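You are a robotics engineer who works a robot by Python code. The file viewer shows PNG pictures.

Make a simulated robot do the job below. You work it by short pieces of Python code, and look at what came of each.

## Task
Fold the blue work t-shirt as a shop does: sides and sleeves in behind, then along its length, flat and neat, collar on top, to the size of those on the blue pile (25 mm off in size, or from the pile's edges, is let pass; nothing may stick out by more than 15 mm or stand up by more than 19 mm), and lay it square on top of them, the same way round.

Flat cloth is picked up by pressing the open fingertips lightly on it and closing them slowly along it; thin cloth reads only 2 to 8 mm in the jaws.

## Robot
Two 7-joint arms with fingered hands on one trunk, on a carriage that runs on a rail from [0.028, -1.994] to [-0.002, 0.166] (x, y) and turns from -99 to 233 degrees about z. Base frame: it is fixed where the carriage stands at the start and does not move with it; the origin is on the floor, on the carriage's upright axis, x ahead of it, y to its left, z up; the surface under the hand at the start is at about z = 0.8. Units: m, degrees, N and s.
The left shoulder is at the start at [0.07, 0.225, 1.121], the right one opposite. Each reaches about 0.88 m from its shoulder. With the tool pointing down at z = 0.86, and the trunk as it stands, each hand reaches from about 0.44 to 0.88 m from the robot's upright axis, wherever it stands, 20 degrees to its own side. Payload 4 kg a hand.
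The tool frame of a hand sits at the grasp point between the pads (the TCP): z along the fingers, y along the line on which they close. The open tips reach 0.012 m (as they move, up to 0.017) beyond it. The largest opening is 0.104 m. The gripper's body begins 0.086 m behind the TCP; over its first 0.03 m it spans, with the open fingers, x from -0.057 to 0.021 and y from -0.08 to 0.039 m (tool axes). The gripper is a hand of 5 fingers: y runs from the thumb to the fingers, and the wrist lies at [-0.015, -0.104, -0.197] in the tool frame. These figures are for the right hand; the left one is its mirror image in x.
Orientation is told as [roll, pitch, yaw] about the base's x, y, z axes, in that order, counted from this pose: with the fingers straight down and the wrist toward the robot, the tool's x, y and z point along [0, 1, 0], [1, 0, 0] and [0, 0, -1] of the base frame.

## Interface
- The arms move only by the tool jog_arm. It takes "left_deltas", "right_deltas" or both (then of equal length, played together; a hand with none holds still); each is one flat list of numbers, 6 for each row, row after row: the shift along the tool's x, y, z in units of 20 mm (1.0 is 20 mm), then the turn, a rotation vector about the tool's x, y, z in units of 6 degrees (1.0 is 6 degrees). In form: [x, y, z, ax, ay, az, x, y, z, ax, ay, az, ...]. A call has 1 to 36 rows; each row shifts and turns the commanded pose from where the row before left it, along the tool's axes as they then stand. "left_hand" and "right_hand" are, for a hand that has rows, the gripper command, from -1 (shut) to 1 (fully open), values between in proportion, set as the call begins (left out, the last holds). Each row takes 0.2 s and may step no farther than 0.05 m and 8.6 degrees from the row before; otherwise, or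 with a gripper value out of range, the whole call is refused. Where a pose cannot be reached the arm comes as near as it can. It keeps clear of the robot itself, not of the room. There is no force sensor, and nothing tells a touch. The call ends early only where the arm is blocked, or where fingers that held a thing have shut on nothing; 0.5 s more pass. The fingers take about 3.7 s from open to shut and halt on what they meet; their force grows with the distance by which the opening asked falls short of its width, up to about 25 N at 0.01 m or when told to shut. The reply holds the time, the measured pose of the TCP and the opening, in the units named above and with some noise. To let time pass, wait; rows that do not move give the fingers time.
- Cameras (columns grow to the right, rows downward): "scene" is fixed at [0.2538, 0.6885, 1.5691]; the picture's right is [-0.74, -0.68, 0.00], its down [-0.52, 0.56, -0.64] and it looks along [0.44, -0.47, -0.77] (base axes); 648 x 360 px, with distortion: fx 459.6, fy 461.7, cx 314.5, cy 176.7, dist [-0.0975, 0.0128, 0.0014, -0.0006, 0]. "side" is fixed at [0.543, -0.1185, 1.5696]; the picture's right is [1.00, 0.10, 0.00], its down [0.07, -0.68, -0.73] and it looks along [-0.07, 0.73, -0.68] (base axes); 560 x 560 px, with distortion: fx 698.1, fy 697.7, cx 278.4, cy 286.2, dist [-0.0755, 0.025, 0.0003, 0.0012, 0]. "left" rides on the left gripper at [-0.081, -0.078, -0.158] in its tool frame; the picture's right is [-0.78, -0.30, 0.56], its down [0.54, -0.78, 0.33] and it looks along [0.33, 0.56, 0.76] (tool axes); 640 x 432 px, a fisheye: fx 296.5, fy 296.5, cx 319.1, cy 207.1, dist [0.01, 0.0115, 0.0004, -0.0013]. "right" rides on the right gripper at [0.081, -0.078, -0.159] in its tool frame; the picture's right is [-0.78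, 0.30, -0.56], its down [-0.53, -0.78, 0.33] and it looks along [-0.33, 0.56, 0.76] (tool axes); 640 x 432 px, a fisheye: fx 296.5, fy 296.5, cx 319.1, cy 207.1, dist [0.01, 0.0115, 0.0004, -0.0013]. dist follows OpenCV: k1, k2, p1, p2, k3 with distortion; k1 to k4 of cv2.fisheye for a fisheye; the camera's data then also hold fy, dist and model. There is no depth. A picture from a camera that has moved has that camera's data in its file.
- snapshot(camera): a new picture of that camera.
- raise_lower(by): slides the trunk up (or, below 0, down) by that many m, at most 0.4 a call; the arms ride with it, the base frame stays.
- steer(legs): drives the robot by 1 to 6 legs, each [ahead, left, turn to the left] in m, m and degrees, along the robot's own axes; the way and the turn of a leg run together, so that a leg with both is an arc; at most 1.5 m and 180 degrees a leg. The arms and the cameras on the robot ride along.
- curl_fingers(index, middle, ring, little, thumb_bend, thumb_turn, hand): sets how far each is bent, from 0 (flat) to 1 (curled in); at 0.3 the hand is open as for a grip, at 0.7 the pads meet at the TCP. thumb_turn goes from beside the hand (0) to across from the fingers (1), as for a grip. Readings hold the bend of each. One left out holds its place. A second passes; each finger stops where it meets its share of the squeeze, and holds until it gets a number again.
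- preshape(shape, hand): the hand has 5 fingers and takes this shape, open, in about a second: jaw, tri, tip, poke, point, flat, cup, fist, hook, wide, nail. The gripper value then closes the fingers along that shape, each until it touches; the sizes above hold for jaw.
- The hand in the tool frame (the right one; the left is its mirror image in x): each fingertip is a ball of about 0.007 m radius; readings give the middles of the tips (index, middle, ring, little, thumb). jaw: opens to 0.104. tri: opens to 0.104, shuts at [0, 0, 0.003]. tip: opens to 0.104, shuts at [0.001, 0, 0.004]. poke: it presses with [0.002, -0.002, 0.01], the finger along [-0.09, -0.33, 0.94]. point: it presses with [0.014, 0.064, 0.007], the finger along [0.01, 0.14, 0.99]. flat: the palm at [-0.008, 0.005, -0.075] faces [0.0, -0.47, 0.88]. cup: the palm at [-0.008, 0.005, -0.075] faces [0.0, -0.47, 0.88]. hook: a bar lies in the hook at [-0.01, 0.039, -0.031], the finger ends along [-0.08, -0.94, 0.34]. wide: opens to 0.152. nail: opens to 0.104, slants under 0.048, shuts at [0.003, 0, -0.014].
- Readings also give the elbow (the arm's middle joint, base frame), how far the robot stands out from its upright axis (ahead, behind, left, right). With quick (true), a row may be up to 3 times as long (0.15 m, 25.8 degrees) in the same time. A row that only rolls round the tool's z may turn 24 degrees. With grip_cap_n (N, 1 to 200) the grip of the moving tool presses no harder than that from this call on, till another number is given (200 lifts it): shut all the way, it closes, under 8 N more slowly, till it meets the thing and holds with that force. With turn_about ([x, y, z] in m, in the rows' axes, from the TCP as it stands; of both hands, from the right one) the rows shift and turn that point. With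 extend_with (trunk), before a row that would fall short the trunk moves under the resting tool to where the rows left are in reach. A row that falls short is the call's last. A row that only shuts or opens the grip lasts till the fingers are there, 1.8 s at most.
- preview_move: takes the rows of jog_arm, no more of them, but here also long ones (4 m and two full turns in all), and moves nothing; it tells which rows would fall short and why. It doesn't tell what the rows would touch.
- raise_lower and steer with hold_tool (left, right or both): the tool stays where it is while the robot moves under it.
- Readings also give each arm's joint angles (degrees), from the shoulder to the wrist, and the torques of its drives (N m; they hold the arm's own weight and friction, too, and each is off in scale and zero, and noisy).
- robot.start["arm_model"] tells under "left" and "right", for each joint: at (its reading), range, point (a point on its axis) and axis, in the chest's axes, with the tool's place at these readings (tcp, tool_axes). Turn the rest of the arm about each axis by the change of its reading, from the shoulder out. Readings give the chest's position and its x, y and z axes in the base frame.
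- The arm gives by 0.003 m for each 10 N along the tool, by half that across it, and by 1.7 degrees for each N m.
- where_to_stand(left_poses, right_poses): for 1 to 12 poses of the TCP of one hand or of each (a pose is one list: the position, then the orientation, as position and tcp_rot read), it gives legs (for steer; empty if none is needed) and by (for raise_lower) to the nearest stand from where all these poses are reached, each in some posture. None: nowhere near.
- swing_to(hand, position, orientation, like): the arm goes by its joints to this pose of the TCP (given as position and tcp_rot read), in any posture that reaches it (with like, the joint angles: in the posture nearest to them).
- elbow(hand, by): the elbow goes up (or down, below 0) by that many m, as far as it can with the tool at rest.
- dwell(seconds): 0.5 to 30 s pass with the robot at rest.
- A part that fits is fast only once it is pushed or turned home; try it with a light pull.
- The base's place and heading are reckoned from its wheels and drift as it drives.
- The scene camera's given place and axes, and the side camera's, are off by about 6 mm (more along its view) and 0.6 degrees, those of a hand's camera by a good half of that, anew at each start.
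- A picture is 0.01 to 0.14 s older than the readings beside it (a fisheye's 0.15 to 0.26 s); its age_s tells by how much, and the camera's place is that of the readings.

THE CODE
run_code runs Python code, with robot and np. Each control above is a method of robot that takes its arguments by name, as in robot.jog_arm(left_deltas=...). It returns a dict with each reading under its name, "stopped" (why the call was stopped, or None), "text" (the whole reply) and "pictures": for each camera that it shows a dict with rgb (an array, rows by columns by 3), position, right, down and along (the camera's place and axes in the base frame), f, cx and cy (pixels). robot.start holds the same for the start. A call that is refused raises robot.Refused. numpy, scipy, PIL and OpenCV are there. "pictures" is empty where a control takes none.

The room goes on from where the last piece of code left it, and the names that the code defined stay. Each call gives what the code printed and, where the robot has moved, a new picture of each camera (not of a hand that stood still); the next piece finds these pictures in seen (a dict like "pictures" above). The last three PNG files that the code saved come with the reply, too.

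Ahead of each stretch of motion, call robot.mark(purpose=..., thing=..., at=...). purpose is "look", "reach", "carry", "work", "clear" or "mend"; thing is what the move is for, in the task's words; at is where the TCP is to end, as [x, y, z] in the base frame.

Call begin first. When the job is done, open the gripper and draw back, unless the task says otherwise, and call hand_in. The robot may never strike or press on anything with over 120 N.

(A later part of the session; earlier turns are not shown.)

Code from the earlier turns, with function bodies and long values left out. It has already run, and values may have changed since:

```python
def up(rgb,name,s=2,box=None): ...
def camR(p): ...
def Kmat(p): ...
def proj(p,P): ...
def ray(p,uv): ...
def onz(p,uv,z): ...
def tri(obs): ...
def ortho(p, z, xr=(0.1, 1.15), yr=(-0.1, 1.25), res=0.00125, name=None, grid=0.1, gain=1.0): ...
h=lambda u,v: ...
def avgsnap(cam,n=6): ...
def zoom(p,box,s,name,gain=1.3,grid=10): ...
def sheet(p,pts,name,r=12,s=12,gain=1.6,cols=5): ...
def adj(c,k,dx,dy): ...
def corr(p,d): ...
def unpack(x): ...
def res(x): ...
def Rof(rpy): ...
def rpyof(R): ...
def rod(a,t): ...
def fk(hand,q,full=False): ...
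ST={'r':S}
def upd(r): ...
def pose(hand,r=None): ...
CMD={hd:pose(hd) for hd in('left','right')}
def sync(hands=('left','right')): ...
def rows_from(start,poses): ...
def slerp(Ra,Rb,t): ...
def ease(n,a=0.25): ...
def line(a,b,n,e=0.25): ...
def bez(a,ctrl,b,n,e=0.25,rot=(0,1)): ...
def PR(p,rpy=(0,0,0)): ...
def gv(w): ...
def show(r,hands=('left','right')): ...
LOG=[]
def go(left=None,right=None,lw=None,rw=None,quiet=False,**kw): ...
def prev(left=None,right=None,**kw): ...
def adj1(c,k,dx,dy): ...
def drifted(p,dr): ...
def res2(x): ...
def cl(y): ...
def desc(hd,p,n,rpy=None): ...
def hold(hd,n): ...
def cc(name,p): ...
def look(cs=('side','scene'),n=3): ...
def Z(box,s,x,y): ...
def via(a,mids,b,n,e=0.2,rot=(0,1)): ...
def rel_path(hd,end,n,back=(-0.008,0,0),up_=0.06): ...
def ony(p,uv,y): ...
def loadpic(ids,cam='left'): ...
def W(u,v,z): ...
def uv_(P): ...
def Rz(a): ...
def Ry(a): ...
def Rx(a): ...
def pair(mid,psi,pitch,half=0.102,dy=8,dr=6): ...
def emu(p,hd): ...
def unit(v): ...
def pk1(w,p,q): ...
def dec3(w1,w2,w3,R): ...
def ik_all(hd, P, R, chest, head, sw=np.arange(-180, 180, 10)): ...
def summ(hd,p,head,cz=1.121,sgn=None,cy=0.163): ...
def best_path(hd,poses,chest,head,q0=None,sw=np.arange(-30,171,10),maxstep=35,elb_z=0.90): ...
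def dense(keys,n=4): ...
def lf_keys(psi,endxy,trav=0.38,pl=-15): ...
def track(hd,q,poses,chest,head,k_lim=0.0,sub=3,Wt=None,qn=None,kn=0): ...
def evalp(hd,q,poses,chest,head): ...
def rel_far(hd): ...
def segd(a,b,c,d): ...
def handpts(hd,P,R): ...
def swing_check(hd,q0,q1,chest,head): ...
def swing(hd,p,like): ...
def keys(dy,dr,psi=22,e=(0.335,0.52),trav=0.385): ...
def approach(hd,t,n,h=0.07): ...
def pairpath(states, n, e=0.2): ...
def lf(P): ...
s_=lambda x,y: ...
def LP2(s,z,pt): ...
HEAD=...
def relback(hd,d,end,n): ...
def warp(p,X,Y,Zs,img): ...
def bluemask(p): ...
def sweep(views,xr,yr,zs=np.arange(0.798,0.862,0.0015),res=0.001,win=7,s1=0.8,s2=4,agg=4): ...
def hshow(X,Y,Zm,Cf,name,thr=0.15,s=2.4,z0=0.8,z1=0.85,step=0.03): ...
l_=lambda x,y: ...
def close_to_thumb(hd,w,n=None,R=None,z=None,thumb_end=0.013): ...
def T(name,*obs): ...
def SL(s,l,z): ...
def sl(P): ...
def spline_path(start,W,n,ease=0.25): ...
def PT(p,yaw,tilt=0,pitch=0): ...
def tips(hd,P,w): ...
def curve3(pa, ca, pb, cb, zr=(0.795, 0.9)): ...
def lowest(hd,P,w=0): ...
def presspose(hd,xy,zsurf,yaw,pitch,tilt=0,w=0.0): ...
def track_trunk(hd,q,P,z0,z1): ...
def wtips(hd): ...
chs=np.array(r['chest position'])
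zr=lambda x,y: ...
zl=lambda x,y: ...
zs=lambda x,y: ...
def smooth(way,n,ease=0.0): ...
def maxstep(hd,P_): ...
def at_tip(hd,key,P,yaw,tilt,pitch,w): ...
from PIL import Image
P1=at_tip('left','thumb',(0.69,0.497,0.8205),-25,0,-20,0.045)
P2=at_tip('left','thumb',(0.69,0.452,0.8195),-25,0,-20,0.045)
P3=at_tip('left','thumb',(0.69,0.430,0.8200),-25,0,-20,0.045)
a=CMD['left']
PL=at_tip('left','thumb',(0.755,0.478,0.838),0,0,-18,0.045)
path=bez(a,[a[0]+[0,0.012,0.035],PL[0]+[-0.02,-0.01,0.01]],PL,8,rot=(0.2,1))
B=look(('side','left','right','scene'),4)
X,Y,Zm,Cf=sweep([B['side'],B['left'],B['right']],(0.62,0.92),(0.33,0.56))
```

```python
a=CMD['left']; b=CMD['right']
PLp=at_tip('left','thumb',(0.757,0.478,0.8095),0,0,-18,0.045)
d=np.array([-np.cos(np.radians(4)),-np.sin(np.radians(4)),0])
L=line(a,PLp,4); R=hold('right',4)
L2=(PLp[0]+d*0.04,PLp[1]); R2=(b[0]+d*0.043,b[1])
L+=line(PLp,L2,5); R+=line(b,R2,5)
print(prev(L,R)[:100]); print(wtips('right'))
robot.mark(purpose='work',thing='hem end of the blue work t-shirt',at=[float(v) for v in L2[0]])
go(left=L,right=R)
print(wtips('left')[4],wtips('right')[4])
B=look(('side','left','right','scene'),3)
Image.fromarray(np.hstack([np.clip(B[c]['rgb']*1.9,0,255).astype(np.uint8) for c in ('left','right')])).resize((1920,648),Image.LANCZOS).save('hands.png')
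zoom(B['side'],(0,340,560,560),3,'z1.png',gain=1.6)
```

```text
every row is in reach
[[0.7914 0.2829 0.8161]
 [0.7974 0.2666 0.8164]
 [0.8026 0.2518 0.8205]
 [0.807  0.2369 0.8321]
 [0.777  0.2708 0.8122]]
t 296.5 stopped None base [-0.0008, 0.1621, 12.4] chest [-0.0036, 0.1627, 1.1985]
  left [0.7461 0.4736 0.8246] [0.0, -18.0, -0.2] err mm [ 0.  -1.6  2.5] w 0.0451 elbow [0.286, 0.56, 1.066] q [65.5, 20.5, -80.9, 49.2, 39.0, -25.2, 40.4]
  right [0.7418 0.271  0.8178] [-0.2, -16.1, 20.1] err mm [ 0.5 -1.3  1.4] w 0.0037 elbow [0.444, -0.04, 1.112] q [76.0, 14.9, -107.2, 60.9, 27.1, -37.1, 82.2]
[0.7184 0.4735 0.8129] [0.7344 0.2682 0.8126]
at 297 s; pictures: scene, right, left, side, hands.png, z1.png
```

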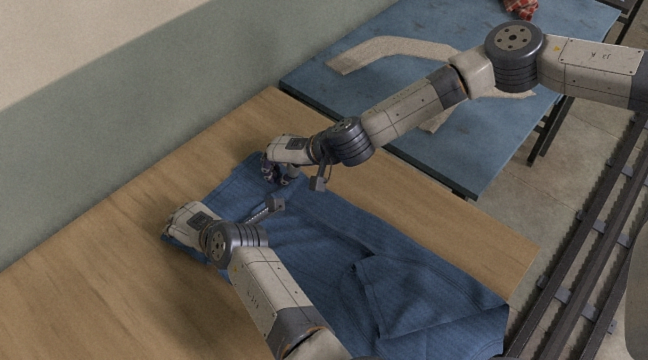

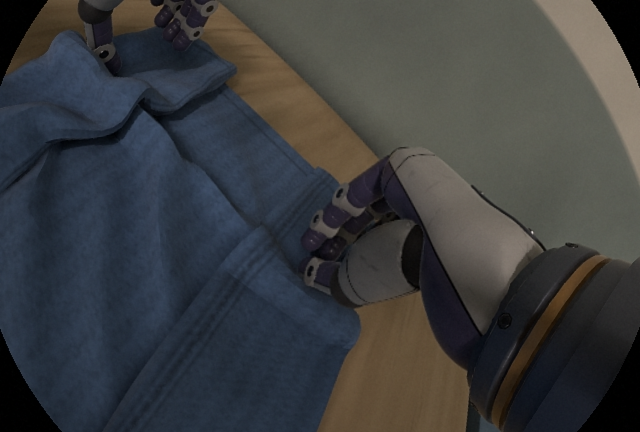

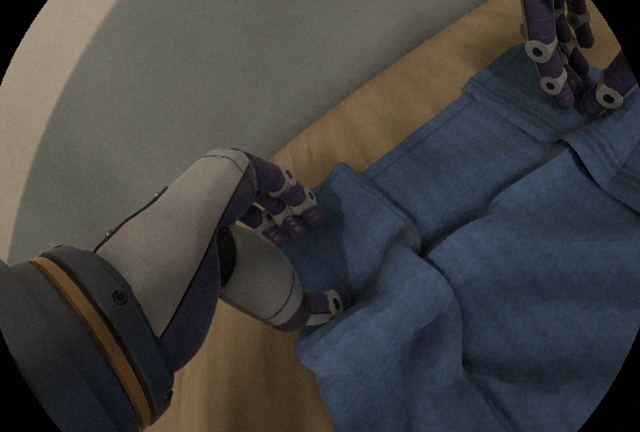

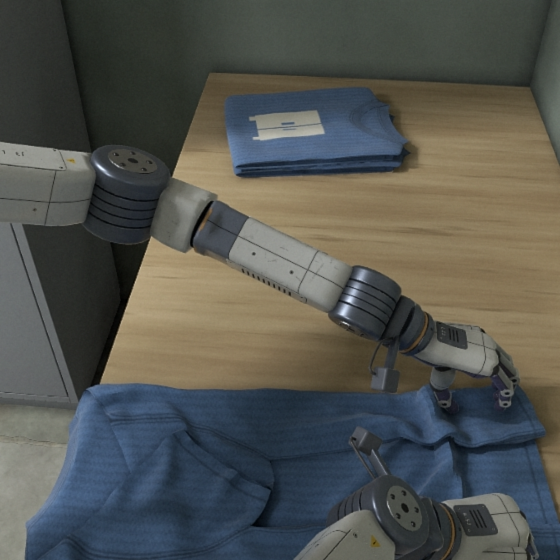

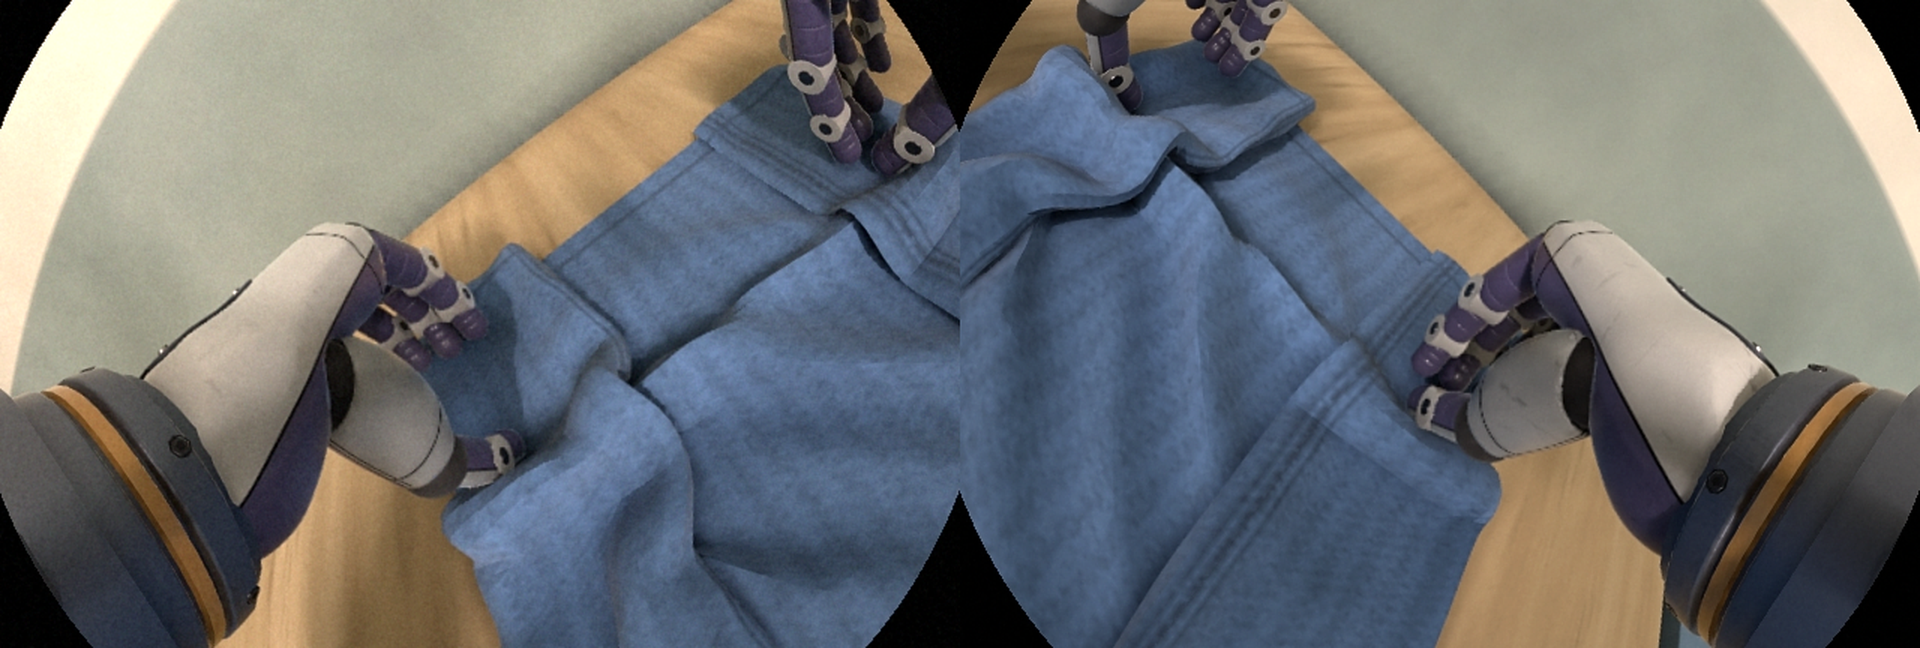

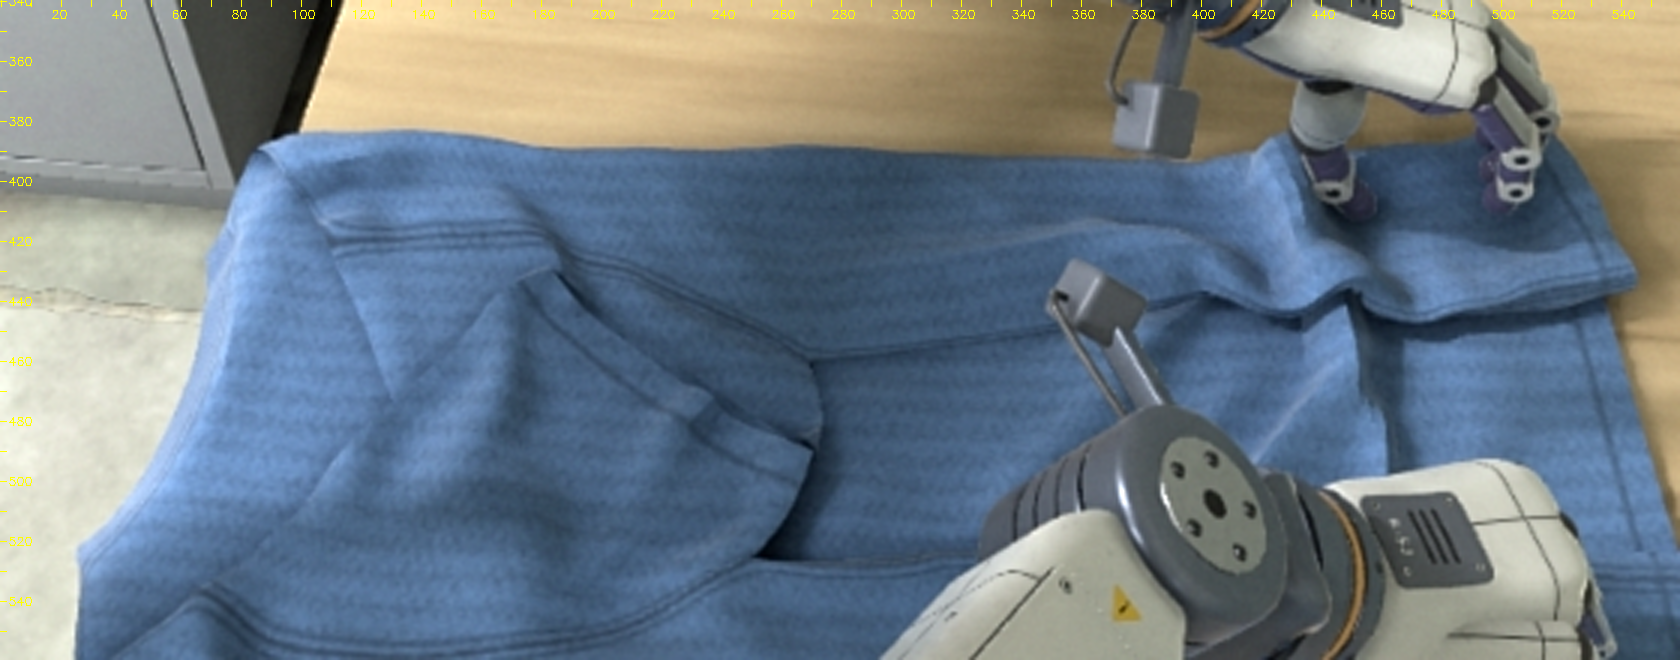

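```python
def Q(hd): return np.array(ST['r'][hd+'_joint angles'],float)
print(chs,HEAD, ST['r']['chest position'])
# hem features
T('L flap inner corner',('side',(544,431)),('left',(512/1.5,243/1.5)),('right',((1315-960)/1.5,100/1.5)))
T('panel edge at L flap',('side',(534,438)),('left',(548/1.5,261/1.5)),('right',((1298-960)/1.5,126/1.5)))
T('R flap inner corner',('left',(693/1.5,135/1.5)),('right',((1435-960)/1.5,251/1.5)))
for cz in (1.2,1.15,1.1,1.05):
    c=np.array([chs[0],chs[1],cz]); out=[]
    for hd,y,yaw,tl in (('left',0.475,-8,0),('right',0.285,16,0)):
        q=track_trunk(hd,Q(hd),CMD[hd],1.2,cz) if cz<1.2 else Q(hd)
        best=None
        for x in np.arange(0.68,0.80,0.005):
            P=PT((x,y,0.813),yaw,tl,3)
            m,e,qs,el=evalp(hd,q,line(CMD[hd],P,6),c,HEAD)
            if e<0.001 and qs[-1][3]>14: best=(round(x,3),round(m,1),qs[-1].round(0))
        out.append(best)
    print(cz,out)
```

```text
[-0.0022  0.163   1.1995] 12.4 [-0.0036, 0.1627, 1.1985]
L flap inner corner (array([0.83785474, 0.44307434, 0.820589  ]), [0.0013, 0.0013, 0.0018])
panel edge at L flap (array([0.82540707, 0.43531777, 0.80710585]), [0.0034, 0.0042, 0.0009])
R flap inner corner (array([0.84374776, 0.31928303, 0.80593818]), [0.0004, 0.0004])
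1.2 [(np.float64(0.73), np.float64(30.2), array([ 72.,   7., -81.,  21.,  83., -42., -10.])), (np.float64(0.765), np.float64(16.6), array([  75.,   -6., -101.,   16.,   79.,  -42.,   29.]))]
1.15 [(np.float64(0.745), np.float64(28.0), array([ 77.,   5., -78.,  17.,  83., -47., -12.])), (np.float64(0.775), np.float64(19.5), array([  80.,   -3., -101.,   22.,   79.,  -46.,   30.]))]
1.1 [(np.float64(0.75), np.float64(30.5), array([ 80.,   8., -78.,  22.,  80., -51.,  -8.])), (np.float64(0.785), np.float64(19.5), array([ 84.,  -4., -99.,  21.,  81., -50.,  27.]))]
1.05 [(np.float64(0.755), np.float64(30.1), array([ 84.,   7., -76.,  22.,  80., -56.,  -8.])), (np.float64(0.79), np.float64(19.7), array([ 88.,  -3., -98.,  21.,  82., -54.,  26.]))]
at 297 s; pictures: none, as the robot has not moved
```

```python
def foldpath(hd,x0,xe,y0,ye,yaw,pe,h=0.29):
    way=[PT((x0,y0,0.814),yaw,0,3),PT((x0,y0,0.90),yaw,0,8),PT((x0,y0,1.0),yaw,0,8),PT((x0-0.01,y0,0.8+h),yaw,0,5),
         PT((0.58,y0-0.01,0.8+h),yaw,0,-5),PT((0.45,ye,1.03),yaw,0,pe),PT((xe+0.035,ye,0.93),yaw,0,pe),PT((xe,ye,0.835),yaw,0,pe)]
    return smooth(way,40)
for cz in (1.2,1.15,1.1):
  c=np.array([chs[0],chs[1],cz])
  for xe,pe in ((0.34,-15),(0.34,-5),(0.30,-10),(0.30,0),(0.25,0),(0.25,8)):
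    out=[]
    for hd,x0,y0,ye,yaw in (('left',0.725,0.47,0.43,-8),('right',0.755,0.28,0.24,16)):
        q=track_trunk(hd,Q(hd),CMD[hd],1.2,cz) if cz<1.2 else Q(hd)
        fp=foldpath(hd,x0,xe,y0,ye,yaw,pe)
        m,e,qs,el=evalp(hd,q,line(CMD[hd],fp[0],6)+fp,c,HEAD)
        out.append((round(m,1),round(e,4),qs[-1].round(0).tolist(),round(el[:,2].min(),2)))
    print(cz,xe,pe,out)
```

```text
1.2 0.34 -15 [(np.float64(32.9), np.float64(0.0), [51.0, 71.0, -100.0, 138.0, -11.0, -52.0, 85.0], np.float64(1.07)), (np.float64(10.4), np.float64(0.0), [83.0, 2.0, -132.0, 130.0, 20.0, -105.0, 139.0], np.float64(1.12))]
1.2 0.34 -5 [(np.float64(32.9), np.float64(0.0), [59.0, 68.0, -100.0, 137.0, 11.0, -55.0, 74.0], np.float64(1.07)), (np.float64(20.5), np.float64(0.0), [86.0, 7.0, -126.0, 130.0, 29.0, -94.0, 134.0], np.float64(1.12))]
1.2 0.3 -10 [(np.float64(32.9), np.float64(0.056), [53.0, 74.0, -104.0, 143.0, -8.0, -54.0, 83.0], np.float64(1.07)), (np.float64(7.8), np.float64(0.0), [83.0, -3.0, -131.0, 133.0, 28.0, -105.0, 144.0], np.float64(1.12))]
1.2 0.3 0 [(np.float64(32.9), np.float64(0.0267), [61.0, 71.0, -103.0, 142.0, 14.0, -58.0, 73.0], np.float64(1.07)), (np.float64(19.2), np.float64(0.0), [86.0, 2.0, -126.0, 132.0, 35.0, -94.0, 138.0], np.float64(1.12))]
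1.2 0.25 0 [(np.float64(32.8), np.float64(0.1295), [58.0, 77.0, -109.0, 144.0, 4.0, -58.0, 76.0], np.float64(1.07)), (np.float64(11.2), np.float64(0.0), [86.0, -8.0, -128.0, 134.0, 40.0, -99.0, 149.0], np.float64(1.12))]
1.2 0.25 8 [(np.float64(32.8), np.float64(0.0956), [63.0, 73.0, -107.0, 144.0, 21.0, -62.0, 70.0], np.float64(1.07)), (np.float64(17.9), np.float64(0.0), [88.0, -3.0, -124.0, 133.0, 45.0, -90.0, 143.0], np.float64(1.12))]
1.15 0.34 -15 [(np.float64(32.3), np.float64(0.0335), [57.0, 75.0, -96.0, 144.0, -0.0, -54.0, 79.0], np.float64(1.04)), (np.float64(10.2), np.float64(0.0), [91.0, 1.0, -127.0, 136.0, 29.0, -105.0, 141.0], np.float64(1.1))]
1.15 0.34 -5 [(np.float64(32.3), np.float64(0.0), [64.0, 71.0, -96.0, 143.0, 21.0, -58.0, 70.0], np.float64(1.04)), (np.float64(21.0), np.float64(0.0), [94.0, 7.0, -122.0, 135.0, 37.0, -94.0, 134.0], np.float64(1.1))]
1.15 0.3 -10 [(np.float64(32.2), np.float64(0.1061), [59.0, 79.0, -100.0, 144.0, 3.0, -56.0, 77.0], np.float64(1.04)), (np.float64(9.4), np.float64(0.0), [93.0, -5.0, -125.0, 138.0, 38.0, -104.0, 147.0], np.float64(1.1))]
1.15 0.3 0 [(np.float64(32.2), np.float64(0.0649), [66.0, 74.0, -98.0, 144.0, 25.0, -62.0, 68.0], np.float64(1.04)), (np.float64(20.7), np.float64(0.0), [95.0, 2.0, -121.0, 137.0, 45.0, -93.0, 139.0], np.float64(1.1))]
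1.15 0.25 0 [(np.float64(32.0), np.float64(0.1881), [64.0, 84.0, -104.0, 144.0, 16.0, -60.0, 70.0], np.float64(1.04)), (np.float64(11.3), np.float64(0.0), [97.0, -10.0, -122.0, 139.0, 50.0, -96.0, 152.0], np.float64(1.1))]
1.15 0.25 8 [(np.float64(32.0), np.float64(0.1356), [68.0, 78.0, -100.0, 144.0, 32.0, -66.0, 65.0], np.float64(1.04)), (np.float64(17.4), np.float64(0.0), [98.0, -4.0, -119.0, 138.0, 55.0, -88.0, 144.0], np.float64(1.1))]
1.1 0.34 -15 [(np.float64(24.6), np.float64(0.0656), [64.0, 78.0, -93.0, 144.0, 13.0, -56.0, 74.0], np.float64(1.02)), (np.float64(0.0), np.float64(1.3314), [-66.0, -23.0, -147.0, 2.0, -164.0, -115.0, 172.0], np.float64(0.82))]
1.1 0.34 -5 [(np.float64(24.6), np.float64(0.0277), [71.0, 73.0, -91.0, 144.0, 33.0, -62.0, 66.0], np.float64(1.02)), (np.float64(0.0), np.float64(1.3314), [-66.0, -23.0, -147.0, 2.0, -164.0, -115.0, 172.0], np.float64(0.82))]
1.1 0.3 -10 [(np.float64(23.8), np.float64(0.1446), [66.0, 84.0, -96.0, 144.0, 18.0, -57.0, 71.0], np.float64(1.02)), (np.float64(13.3), np.float64(0.0022), [104.0, -5.0, -119.0, 142.0, 48.0, -101.0, 148.0], np.float64(1.08))]
1.1 0.3 0 [(np.float64(23.8), np.float64(0.0886), [72.0, 77.0, -92.0, 144.0, 38.0, -65.0, 64.0], np.float64(1.02)), (np.float64(14.6), np.float64(0.0022), [105.0, 3.0, -115.0, 140.0, 55.0, -91.0, 139.0], np.float64(1.08))]
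1.1 0.25 0 [(np.float64(0.0), np.float64(1.4342), [-66.0, -23.0, -147.0, 2.0, -164.0, -115.0, 172.0], np.float64(0.99)), (np.float64(0.0), np.float64(1.5091), [-66.0, -23.0, -147.0, 2.0, -164.0, -115.0, 172.0], np.float64(0.99))]
1.1 0.25 8 [(np.float64(0.0), np.float64(1.4342), [-66.0, -23.0, -147.0, 2.0, -164.0, -115.0, 172.0], np.float64(0.99)), (np.float64(0.0), np.float64(1.5091), [-66.0, -23.0, -147.0, 2.0, -164.0, -115.0, 172.0], np.float64(0.99))]
at 297 s; pictures: none, as the robot has not moved
```

```python
a=CMD['left']; b=CMD['right']
L2=(a[0]+d*0.102,a[1]); R2=(b[0]+d*0.092,b[1])
L=line(a,L2,10); R=line(b,R2,10)
print(prev(L,R)[:100])
robot.mark(purpose='work',thing='hem end of the blue work t-shirt',at=[float(v) for v in L2[0]])
go(left=L,right=R)
print(wtips('left')[4],wtips('right')[4])
B=look(('side','left','right','scene'),3)
Image.fromarray(np.hstack([np.clip(B[c]['rgb']*1.9,0,255).astype(np.uint8) for c in ('left','right')])).resize((1920,648),Image.LANCZOS).save('hands.png')
zoom(B['side'],(0,340,560,560),3,'z1.png',gain=1.6)
zoom(B['scene'],(130,120,520,360),4,'z3.png',gain=1.8)
```

```text
every row is in reach
t 299.1 stopped None base [-0.0008, 0.1621, 12.4] chest [-0.0033, 0.1626, 1.1985]
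  left [0.6449 0.4668 0.8244] [0.0, -18.0, -0.2] err mm [ 0.6 -1.3  2.3] w 0.0457 elbow [0.209, 0.632, 1.043] q [55.8, 36.7, -75.1, 82.2, 20.1, -38.1, 56.5]
  right [0.6511 0.2649 0.8177] [-0.2, -16.0, 20.0] err mm [ 1.6 -1.   1.3] w 0.0041 elbow [0.44, -0.085, 1.11] q [75.1, 22.5, -107.2, 85.0, 16.7, -52.6, 92.8]
[0.6172 0.4667 0.8127] [0.6437 0.2621 0.8125]
at 299 s; pictures: scene, right, left, side, hands.png, z1.png, z3.png
```

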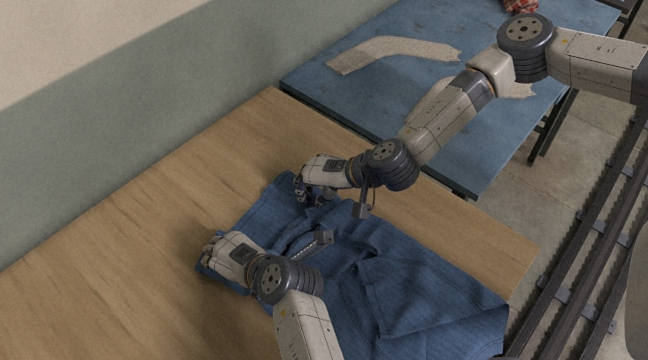

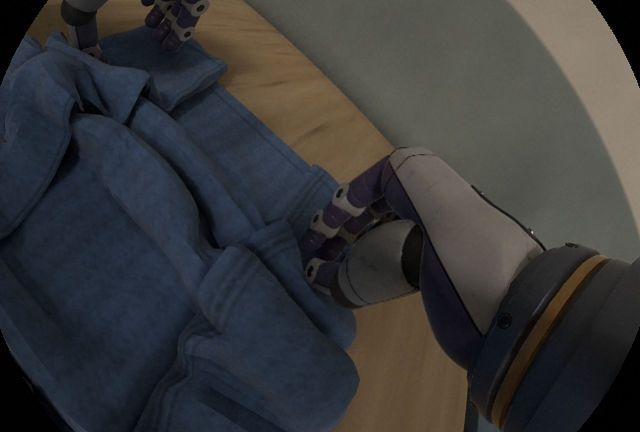

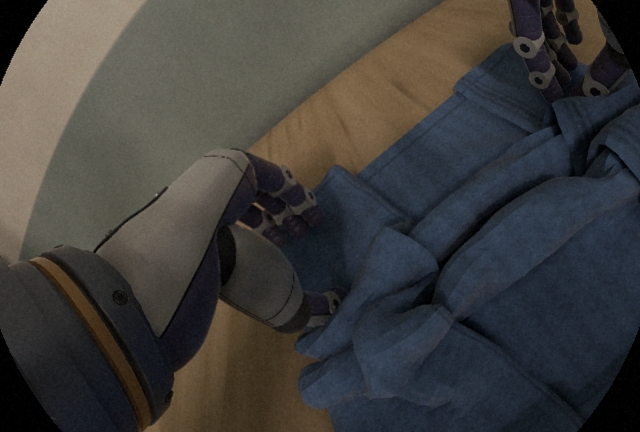

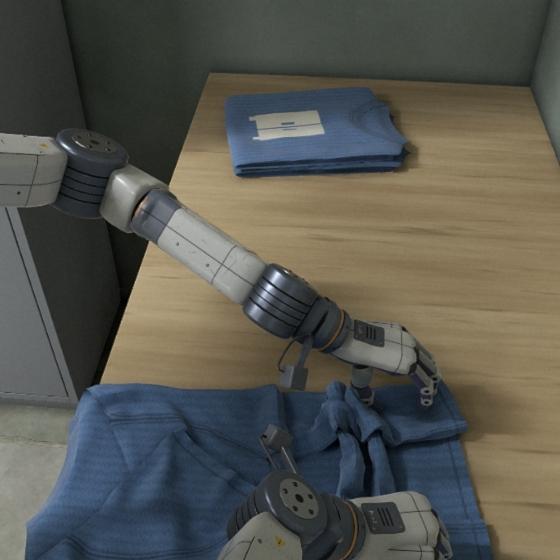

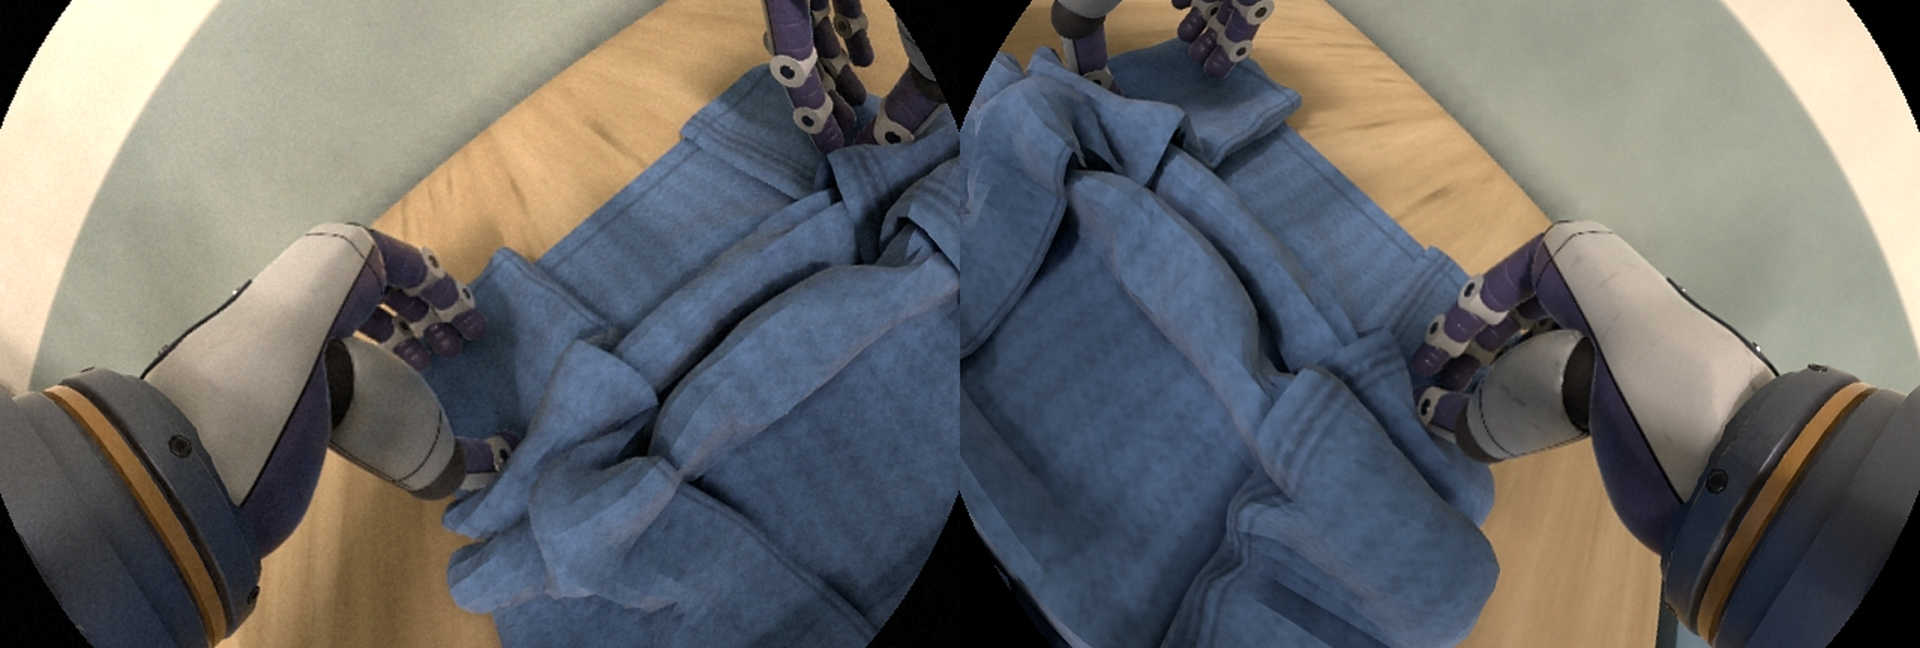

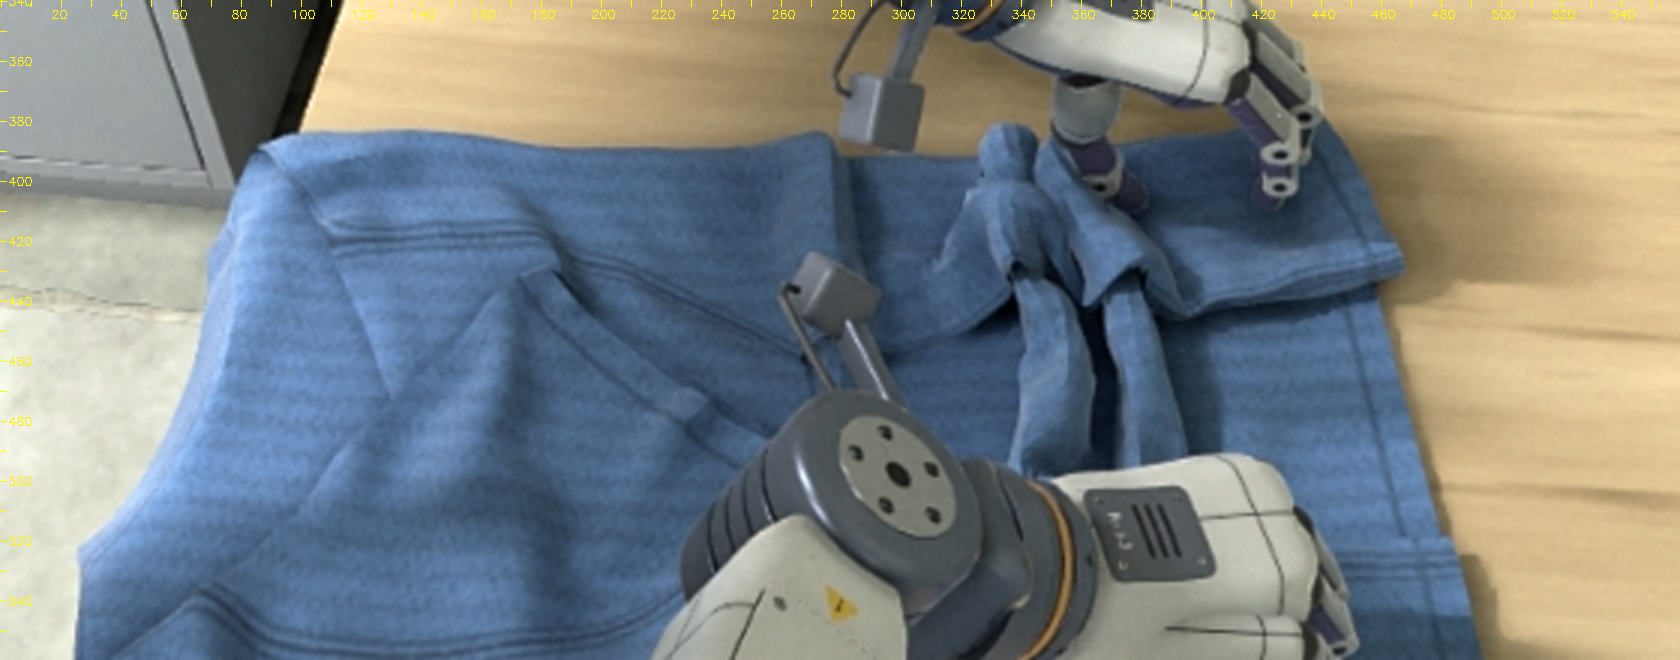

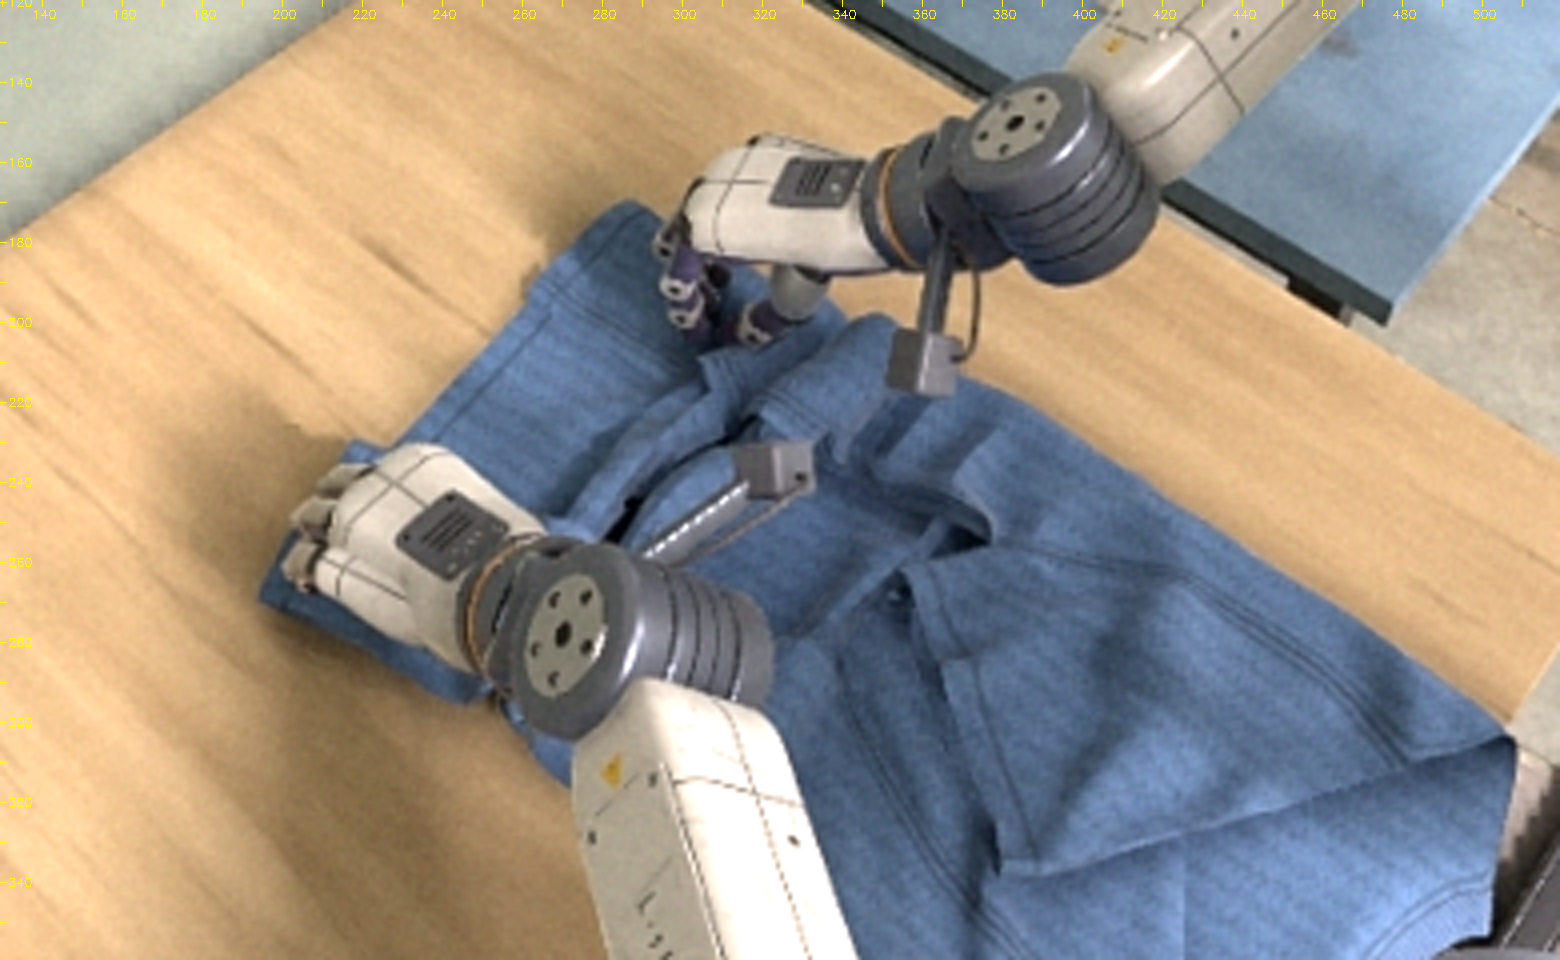

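```python
T('L flap inner corner',('side',(467,428)),('left',(495/1.5,250/1.5)),('right',((1301-960)/1.5,98/1.5)))
T('panel edge at L flap',('side',(459,435)),('left',(531/1.5,265/1.5)),('right',((1287-960)/1.5,122/1.5)))
T('R flap inner corner',('left',(680/1.5,133/1.5)),('right',((1432-960)/1.5,249/1.5)),('side',(481,519)),('scene',(261,192)))
T('R outer corner',('left',(765/1.5,64/1.5)),('scene',(287,170)))
T('L outer corner',('side',(438,379)),('scene',(195,269)))
ortho(B['scene'],0.806,(0.55,0.85),(0.15,0.58),0.0005,'o1.png',grid=0.02,gain=1.7)
ortho(B['side'],0.806,(0.55,0.85),(0.15,0.58),0.0005,'o2.png',grid=0.02,gain=1.5)
```

```text
L flap inner corner (array([0.74009458, 0.44390976, 0.81826416]), [0.0046, 0.0047, 0.0016])
panel edge at L flap (array([0.73014978, 0.4360333 , 0.80492367]), [0.0001, 0.0011, 0.0011])
R flap inner corner (array([0.74830904, 0.31591147, 0.80810419]), [0.0016, 0.001, 0.0021, 0.0022])
R outer corner (array([0.75080581, 0.23972503, 0.81291114]), [0.0029, 0.0029])
L outer corner (array([0.70836518, 0.52581553, 0.80861282]), [0.0007, 0.0007])
at 299 s; pictures: o1.png, o2.png
```

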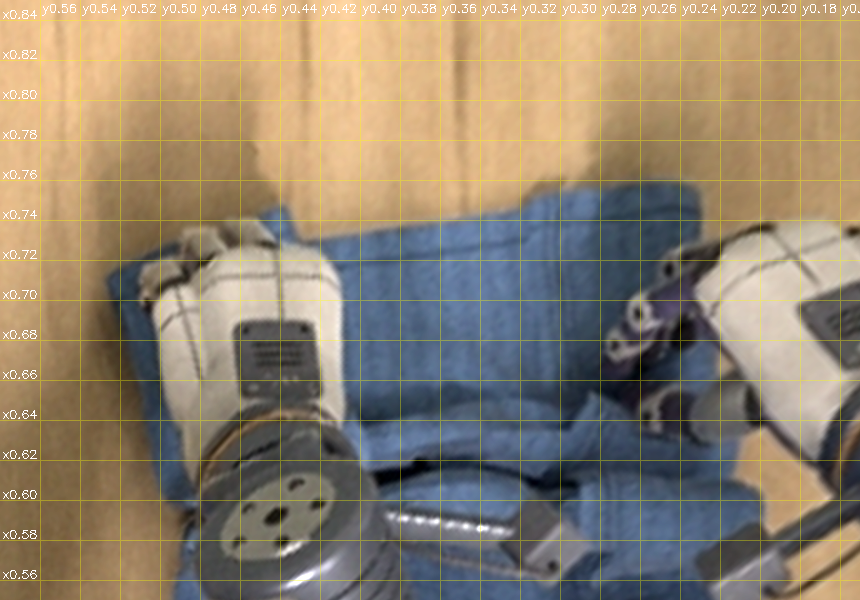

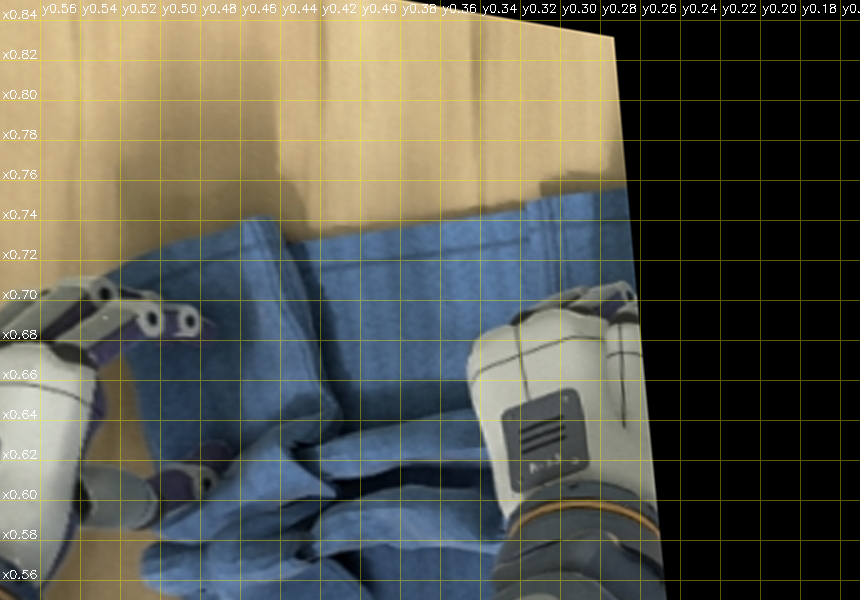

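```python
ks=[]
for i,r in enumerate(LOG):
    lw,rw=r['left_grip_width'],r['right_grip_width']
    ks.append((i,round(r['time'],1),np.round(r['left_position'],3).tolist(),np.round(r['left_tcp_rot'],0).tolist(),round(lw,4),np.round(r['right_position'],3).tolist(),np.round(r['right_tcp_rot'],0).tolist(),round(rw,4)))
for k in ks: print(*k)
```

```text
0 4.7 [0.474, 0.784, 0.849] [0.0, 0.0, 0.0] 0.0614 [0.481, 0.196, 0.85] [0.0, 0.0, 0.0] 0.0607
1 6.2 [0.471, 0.774, 0.813] [0.0, -0.0, 0.0] 0.0614 [0.478, 0.19, 0.813] [0.0, -0.0, 0.0] 0.0609
2 9.7 [0.47, 0.774, 0.814] [0.0, -0.0, 0.0] 0.0 [0.478, 0.191, 0.814] [0.0, -0.0, 0.0] 0.0
3 13.1 [0.613, 0.775, 1.051] [0.0, 0.0, 0.0] 0.0 [0.625, 0.189, 1.052] [0.0, 0.0, 0.0] 0.0
4 18.0 [0.372, 0.775, 0.83] [-0.0, -35.0, 0.0] 0.0 [0.381, 0.19, 0.831] [-0.0, -35.0, -0.0] 0.0
5 21.1 [0.609, 0.775, 1.052] [0.0, -25.0, -0.0] 0.0 [0.617, 0.189, 1.052] [-0.0, -25.0, -0.0] 0.0
6 24.2 [0.504, 0.775, 1.006] [-0.0, -25.0, 0.0] 0.0 [0.513, 0.189, 1.006] [-0.0, -25.0, -0.0] 0.0
7 28.8 [0.303, 0.775, 0.827] [0.0, -30.0, 0.0] 0.0 [0.322, 0.189, 0.825] [0.0, -12.0, 0.0] 0.0
8 32.5 [0.575, 0.776, 0.864] [-0.0, -0.0, -0.0] 0.0593 [0.581, 0.195, 0.865] [-0.0, 0.0, 0.0] 0.0593
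9 34.0 [0.575, 0.774, 0.813] [-0.0, -0.0, -0.0] 0.0519 [0.584, 0.178, 0.814] [-0.0, -0.0, 0.0] 0.0513
10 36.2 [0.553, 0.774, 0.814] [-0.0, -1.0, -0.0] 0.0014 [0.561, 0.178, 0.815] [-0.0, -0.0, 0.0] 0.0
11 41.0 [0.314, 0.774, 1.041] [-0.0, 15.0, 0.0] 0.0 [0.324, 0.178, 1.042] [-0.0, 15.0, -0.0] 0.0
12 44.4 [0.429, 0.774, 0.993] [0.0, 20.0, 0.0] 0.0 [0.438, 0.179, 0.994] [-0.0, 20.0, -0.0] 0.0
13 48.9 [0.558, 0.774, 0.825] [0.0, 20.0, -0.0] 0.0 [0.568, 0.178, 0.826] [-0.0, 20.0, -0.0] 0.0
14 54.8 [0.572, 0.774, 0.86] [-0.0, 8.0, -0.0] 0.0634 [0.582, 0.178, 0.863] [-0.0, 8.0, -0.0] 0.0638
15 76.9 [0.328, 0.477, 0.816] [-6.0, -0.0, 86.0] 0.0636 [0.544, 0.482, 0.816] [6.0, -0.0, 96.0] 0.0639
16 80.8 [0.328, 0.477, 0.816] [-6.0, -0.0, 86.0] 0.0 [0.544, 0.482, 0.816] [6.0, -0.0, 96.0] 0.0005
17 84.9 [0.349, 0.504, 1.172] [-6.0, -2.0, 78.0] 0.0 [0.563, 0.479, 1.172] [6.0, -2.0, 88.0] 0.0003
18 90.2 [0.661, 0.743, 1.145] [-0.0, -50.0, 12.0] 0.0 [0.731, 0.538, 1.144] [-0.0, -50.0, 27.0] 0.0
19 93.6 [0.491, 0.684, 1.074] [-0.0, -50.0, 11.0] 0.0 [0.56, 0.48, 1.073] [-0.0, -50.0, 27.0] 0.0
20 97.8 [0.283, 0.612, 0.836] [-1.0, -42.0, 12.0] 0.0 [0.353, 0.408, 0.835] [1.0, -42.0, 26.0] 0.0
21 101.9 [0.581, 0.715, 1.17] [-1.0, -45.0, 12.0] 0.0 [0.651, 0.51, 1.169] [1.0, -45.0, 26.0] 0.0
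22 110.0 [0.852, 0.488, 1.15] [0.0, -50.0, -1.0] 0.0 [0.879, 0.275, 1.15] [0.0, -50.0, 14.0] 0.0
23 116.7 [0.464, 0.442, 0.836] [-2.0, -42.0, 0.0] 0.0 [0.491, 0.228, 0.836] [2.0, -42.0, 14.0] 0.0
24 122.4 [0.714, 0.524, 0.885] [-0.0, -4.0, 7.0] 0.0452 [0.755, 0.214, 0.885] [0.0, -4.0, 7.0] 0.0457
25 124.3 [0.741, 0.526, 0.819] [-0.0, -2.0, 15.0] 0.0399 [0.764, 0.211, 0.816] [0.0, 1.0, 0.0] 0.0456
26 126.6 [0.727, 0.522, 0.821] [-0.0, -7.0, 15.0] 0.0 [0.748, 0.211, 0.817] [0.0, 1.0, 0.0] 0.0
27 128.6 [0.692, 0.518, 0.898] [0.0, -7.0, 12.0] 0.0 [0.713, 0.206, 0.899] [0.0, -0.0, 2.0] 0.0
28 157.0 [0.731, 0.445, 0.824] [-0.0, 2.0, 13.0] 0.0593 [0.712, 0.206, 0.898] [0.0, 0.0, 2.0] 0.0
29 159.8 [0.716, 0.441, 0.823] [-0.0, 2.0, 13.0] 0.0 [0.712, 0.206, 0.898] [0.0, 0.0, 2.0] 0.0
30 163.5 [0.549, 0.446, 0.984] [0.0, 0.0, 10.0] 0.0 [0.573, 0.197, 1.007] [0.0, -10.0, 5.0] 0.0
31 168.9 [0.321, 0.417, 0.832] [0.0, 0.0, 10.0] 0.0 [0.321, 0.166, 0.831] [0.0, 2.0, 7.0] 0.0
32 173.0 [0.361, 0.477, 0.942] [0.0, 10.0, -0.0] 0.0449 [0.402, 0.146, 0.94] [0.0, 2.0, 7.0] 0.0467
33 175.5 [0.352, 0.361, 0.815] [0.0, 0.0, -0.0] 0.0493 [0.402, 0.146, 0.94] [0.0, 2.0, 7.0] 0.0467
34 177.8 [0.329, 0.362, 0.818] [0.0, 0.0, 0.0] 0.0 [0.402, 0.146, 0.94] [0.0, 2.0, 7.0] 0.0467
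35 179.3 [0.272, 0.372, 0.85] [0.0, 17.0, -0.0] 0.0 [0.402, 0.146, 0.94] [0.0, 2.0, 7.0] 0.0467
36 180.9 [0.221, 0.38, 0.822] [0.0, 28.0, -0.0] 0.0 [0.402, 0.146, 0.94] [0.0, 2.0, 7.0] 0.0467
37 185.2 [0.37, 0.499, 0.944] [0.0, 8.0, -5.0] 0.0445 [0.402, 0.146, 0.94] [0.0, 2.0, 7.0] 0.0467
38 188.9 [0.705, 0.465, 0.816] [17.0, -2.0, -62.0] 0.0427 [0.402, 0.146, 0.94] [0.0, 2.0, 7.0] 0.0467
39 192.8 [0.696, 0.48, 0.816] [17.0, -2.0, -62.0] 0.0 [0.402, 0.146, 0.94] [0.0, 2.0, 7.0] 0.0467
40 194.7 [0.707, 0.429, 0.823] [17.0, -2.0, -62.0] 0.0 [0.402, 0.146, 0.94] [0.0, 2.0, 7.0] 0.0467
41 196.4 [0.699, 0.479, 0.86] [17.0, -2.0, -62.0] 0.0 [0.402, 0.146, 0.94] [0.0, 2.0, 7.0] 0.0467
42 197.9 [0.698, 0.483, 0.817] [17.0, -1.0, -62.0] 0.0 [0.402, 0.146, 0.94] [0.0, 2.0, 7.0] 0.0467
43 200.2 [0.708, 0.467, 0.818] [17.0, -7.0, -62.0] 0.024 [0.402, 0.146, 0.94] [0.0, 2.0, 7.0] 0.0467
44 201.7 [0.708, 0.466, 0.854] [17.0, -3.0, -62.0] 0.0422 [0.402, 0.146, 0.94] [0.0, 2.0, 7.0] 0.0467
45 202.6 [0.705, 0.457, 0.83] [17.0, -2.0, -60.0] 0.0382 [0.402, 0.146, 0.94] [0.0, 2.0, 7.0] 0.0467
46 205.0 [0.705, 0.457, 0.83] [17.0, -2.0, -60.0] 0.0 [0.402, 0.146, 0.94] [0.0, 2.0, 7.0] 0.0467
47 206.4 [0.699, 0.503, 0.868] [17.0, -5.0, -51.0] 0.0 [0.402, 0.146, 0.94] [0.0, 2.0, 7.0] 0.0467
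48 210.3 [0.698, 0.503, 0.868] [17.0, -5.0, -51.0] 0.0 [0.728, 0.338, 0.814] [0.0, -8.0, 24.0] 0.0075
49 212.4 [0.683, 0.608, 0.834] [17.0, -14.0, -39.0] 0.0 [0.728, 0.338, 0.815] [0.0, -8.0, 24.0] 0.007
50 216.7 [0.714, 0.423, 0.823] [17.0, -2.0, -62.0] 0.0 [0.66, 0.245, 0.915] [0.0, -4.0, 18.0] 0.0058
51 219.2 [0.714, 0.433, 0.884] [22.0, -4.0, -55.0] 0.0428 [0.66, 0.245, 0.914] [0.0, -4.0, 18.0] 0.0058
52 224.9 [0.743, 0.468, 0.818] [0.0, -30.0, 0.0] 0.0026 [0.762, 0.283, 0.818] [0.0, -26.0, 22.0] 0.0051
53 226.6 [0.794, 0.468, 0.818] [0.0, -30.0, -0.0] 0.0022 [0.813, 0.285, 0.819] [0.0, -26.0, 22.0] 0.0053
54 228.1 [0.845, 0.47, 0.818] [0.0, -30.0, -0.0] 0.002 [0.865, 0.285, 0.82] [0.0, -26.0, 22.0] 0.0015
55 235.1 [0.42, 0.631, 0.961] [-0.0, 0.0, -42.0] 0.0456 [0.445, 0.422, 0.926] [-0.0, 0.0, 65.0] 0.0394
56 236.7 [0.421, 0.631, 0.961] [0.0, 0.0, -42.0] 0.0456 [0.443, 0.434, 0.833] [0.0, 0.0, 76.0] 0.0394
57 240.6 [0.421, 0.631, 0.961] [0.0, 0.0, -42.0] 0.0456 [0.444, 0.434, 0.833] [-0.0, 0.0, 76.0] 0.0
58 241.9 [0.42, 0.631, 0.961] [0.0, 0.0, -42.0] 0.0456 [0.428, 0.386, 0.918] [0.0, 0.0, 58.0] 0.0
59 244.3 [0.42, 0.63, 0.961] [0.0, 0.0, -42.0] 0.0456 [0.396, 0.282, 0.854] [-0.0, 0.0, 22.0] 0.0
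60 251.0 [0.42, 0.63, 0.961] [0.0, 0.0, -42.0] 0.0456 [0.394, 0.278, 0.823] [-0.0, 0.0, 22.0] 0.0
61 255.3 [0.42, 0.63, 0.961] [0.0, 0.0, -42.0] 0.0456 [0.431, 0.118, 0.962] [0.0, 0.0, 10.0] 0.0425
62 259.3 [0.419, 0.63, 0.962] [0.0, -0.0, -42.0] 0.0456 [0.438, 0.161, 0.815] [-8.0, -5.0, 108.0] 0.036
63 260.0 [0.419, 0.63, 0.962] [0.0, 0.0, -42.0] 0.0456 [0.438, 0.158, 0.816] [-8.0, -9.0, 108.0] 0.0366
64 262.3 [0.42, 0.63, 0.961] [0.0, 0.0, -42.0] 0.0456 [0.433, 0.175, 0.814] [-8.0, -9.0, 108.0] 0.0043
65 263.8 [0.42, 0.631, 0.961] [0.0, 0.0, -42.0] 0.0456 [0.431, 0.19, 0.864] [-5.0, -4.0, 108.0] 0.0
66 266.7 [0.42, 0.63, 0.961] [0.0, 0.0, -42.0] 0.0456 [0.387, 0.38, 0.879] [0.0, 0.0, 100.0] 0.0
67 268.0 [0.42, 0.63, 0.961] [0.0, 0.0, -42.0] 0.0456 [0.382, 0.39, 0.827] [-0.0, 0.0, 100.0] 0.0
68 273.1 [0.42, 0.63, 0.961] [0.0, 0.0, -42.0] 0.0456 [0.36, 0.2, 0.954] [-0.0, 8.0, 35.0] 0.0406
69 276.3 [0.286, 0.431, 0.826] [0.0, 20.0, -45.0] 0.0454 [0.287, 0.234, 0.825] [-0.0, 20.0, 45.0] 0.0406
70 277.8 [0.275, 0.448, 0.826] [0.0, 20.0, -45.0] 0.0464 [0.273, 0.204, 0.825] [-0.0, 20.0, 45.0] 0.0422
71 280.2 [0.43, 0.5, 0.96] [0.0, 5.0, -30.0] 0.0444 [0.43, 0.19, 0.96] [-0.0, 3.0, 25.0] 0.042
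72 284.3 [0.687, 0.463, 0.819] [-0.0, -1.0, -0.0] 0.0451 [0.784, 0.274, 0.818] [-0.0, -16.0, 20.0] 0.0031
73 286.7 [0.794, 0.484, 0.839] [0.0, -18.0, 4.0] 0.0449 [0.785, 0.274, 0.818] [-0.0, -16.0, 20.0] 0.0048
74 289.8 [0.716, 0.439, 0.834] [0.0, -20.0, -25.0] 0.0449 [0.785, 0.274, 0.818] [-0.0, -16.0, 20.0] 0.0034
75 291.2 [0.715, 0.417, 0.835] [0.0, -20.0, -25.0] 0.0449 [0.784, 0.274, 0.818] [-0.0, -16.0, 20.0] 0.0044
76 294.2 [0.784, 0.477, 0.851] [0.0, -18.0, -0.0] 0.0449 [0.785, 0.274, 0.818] [-0.0, -16.0, 20.0] 0.0049
77 296.5 [0.746, 0.474, 0.825] [0.0, -18.0, -0.0] 0.0451 [0.742, 0.271, 0.818] [-0.0, -16.0, 20.0] 0.0037
78 299.1 [0.645, 0.467, 0.824] [0.0, -18.0, -0.0] 0.0457 [0.651, 0.265, 0.818] [-0.0, -16.0, 20.0] 0.0041
at 299 s; pictures: none, as the robot has not moved
```

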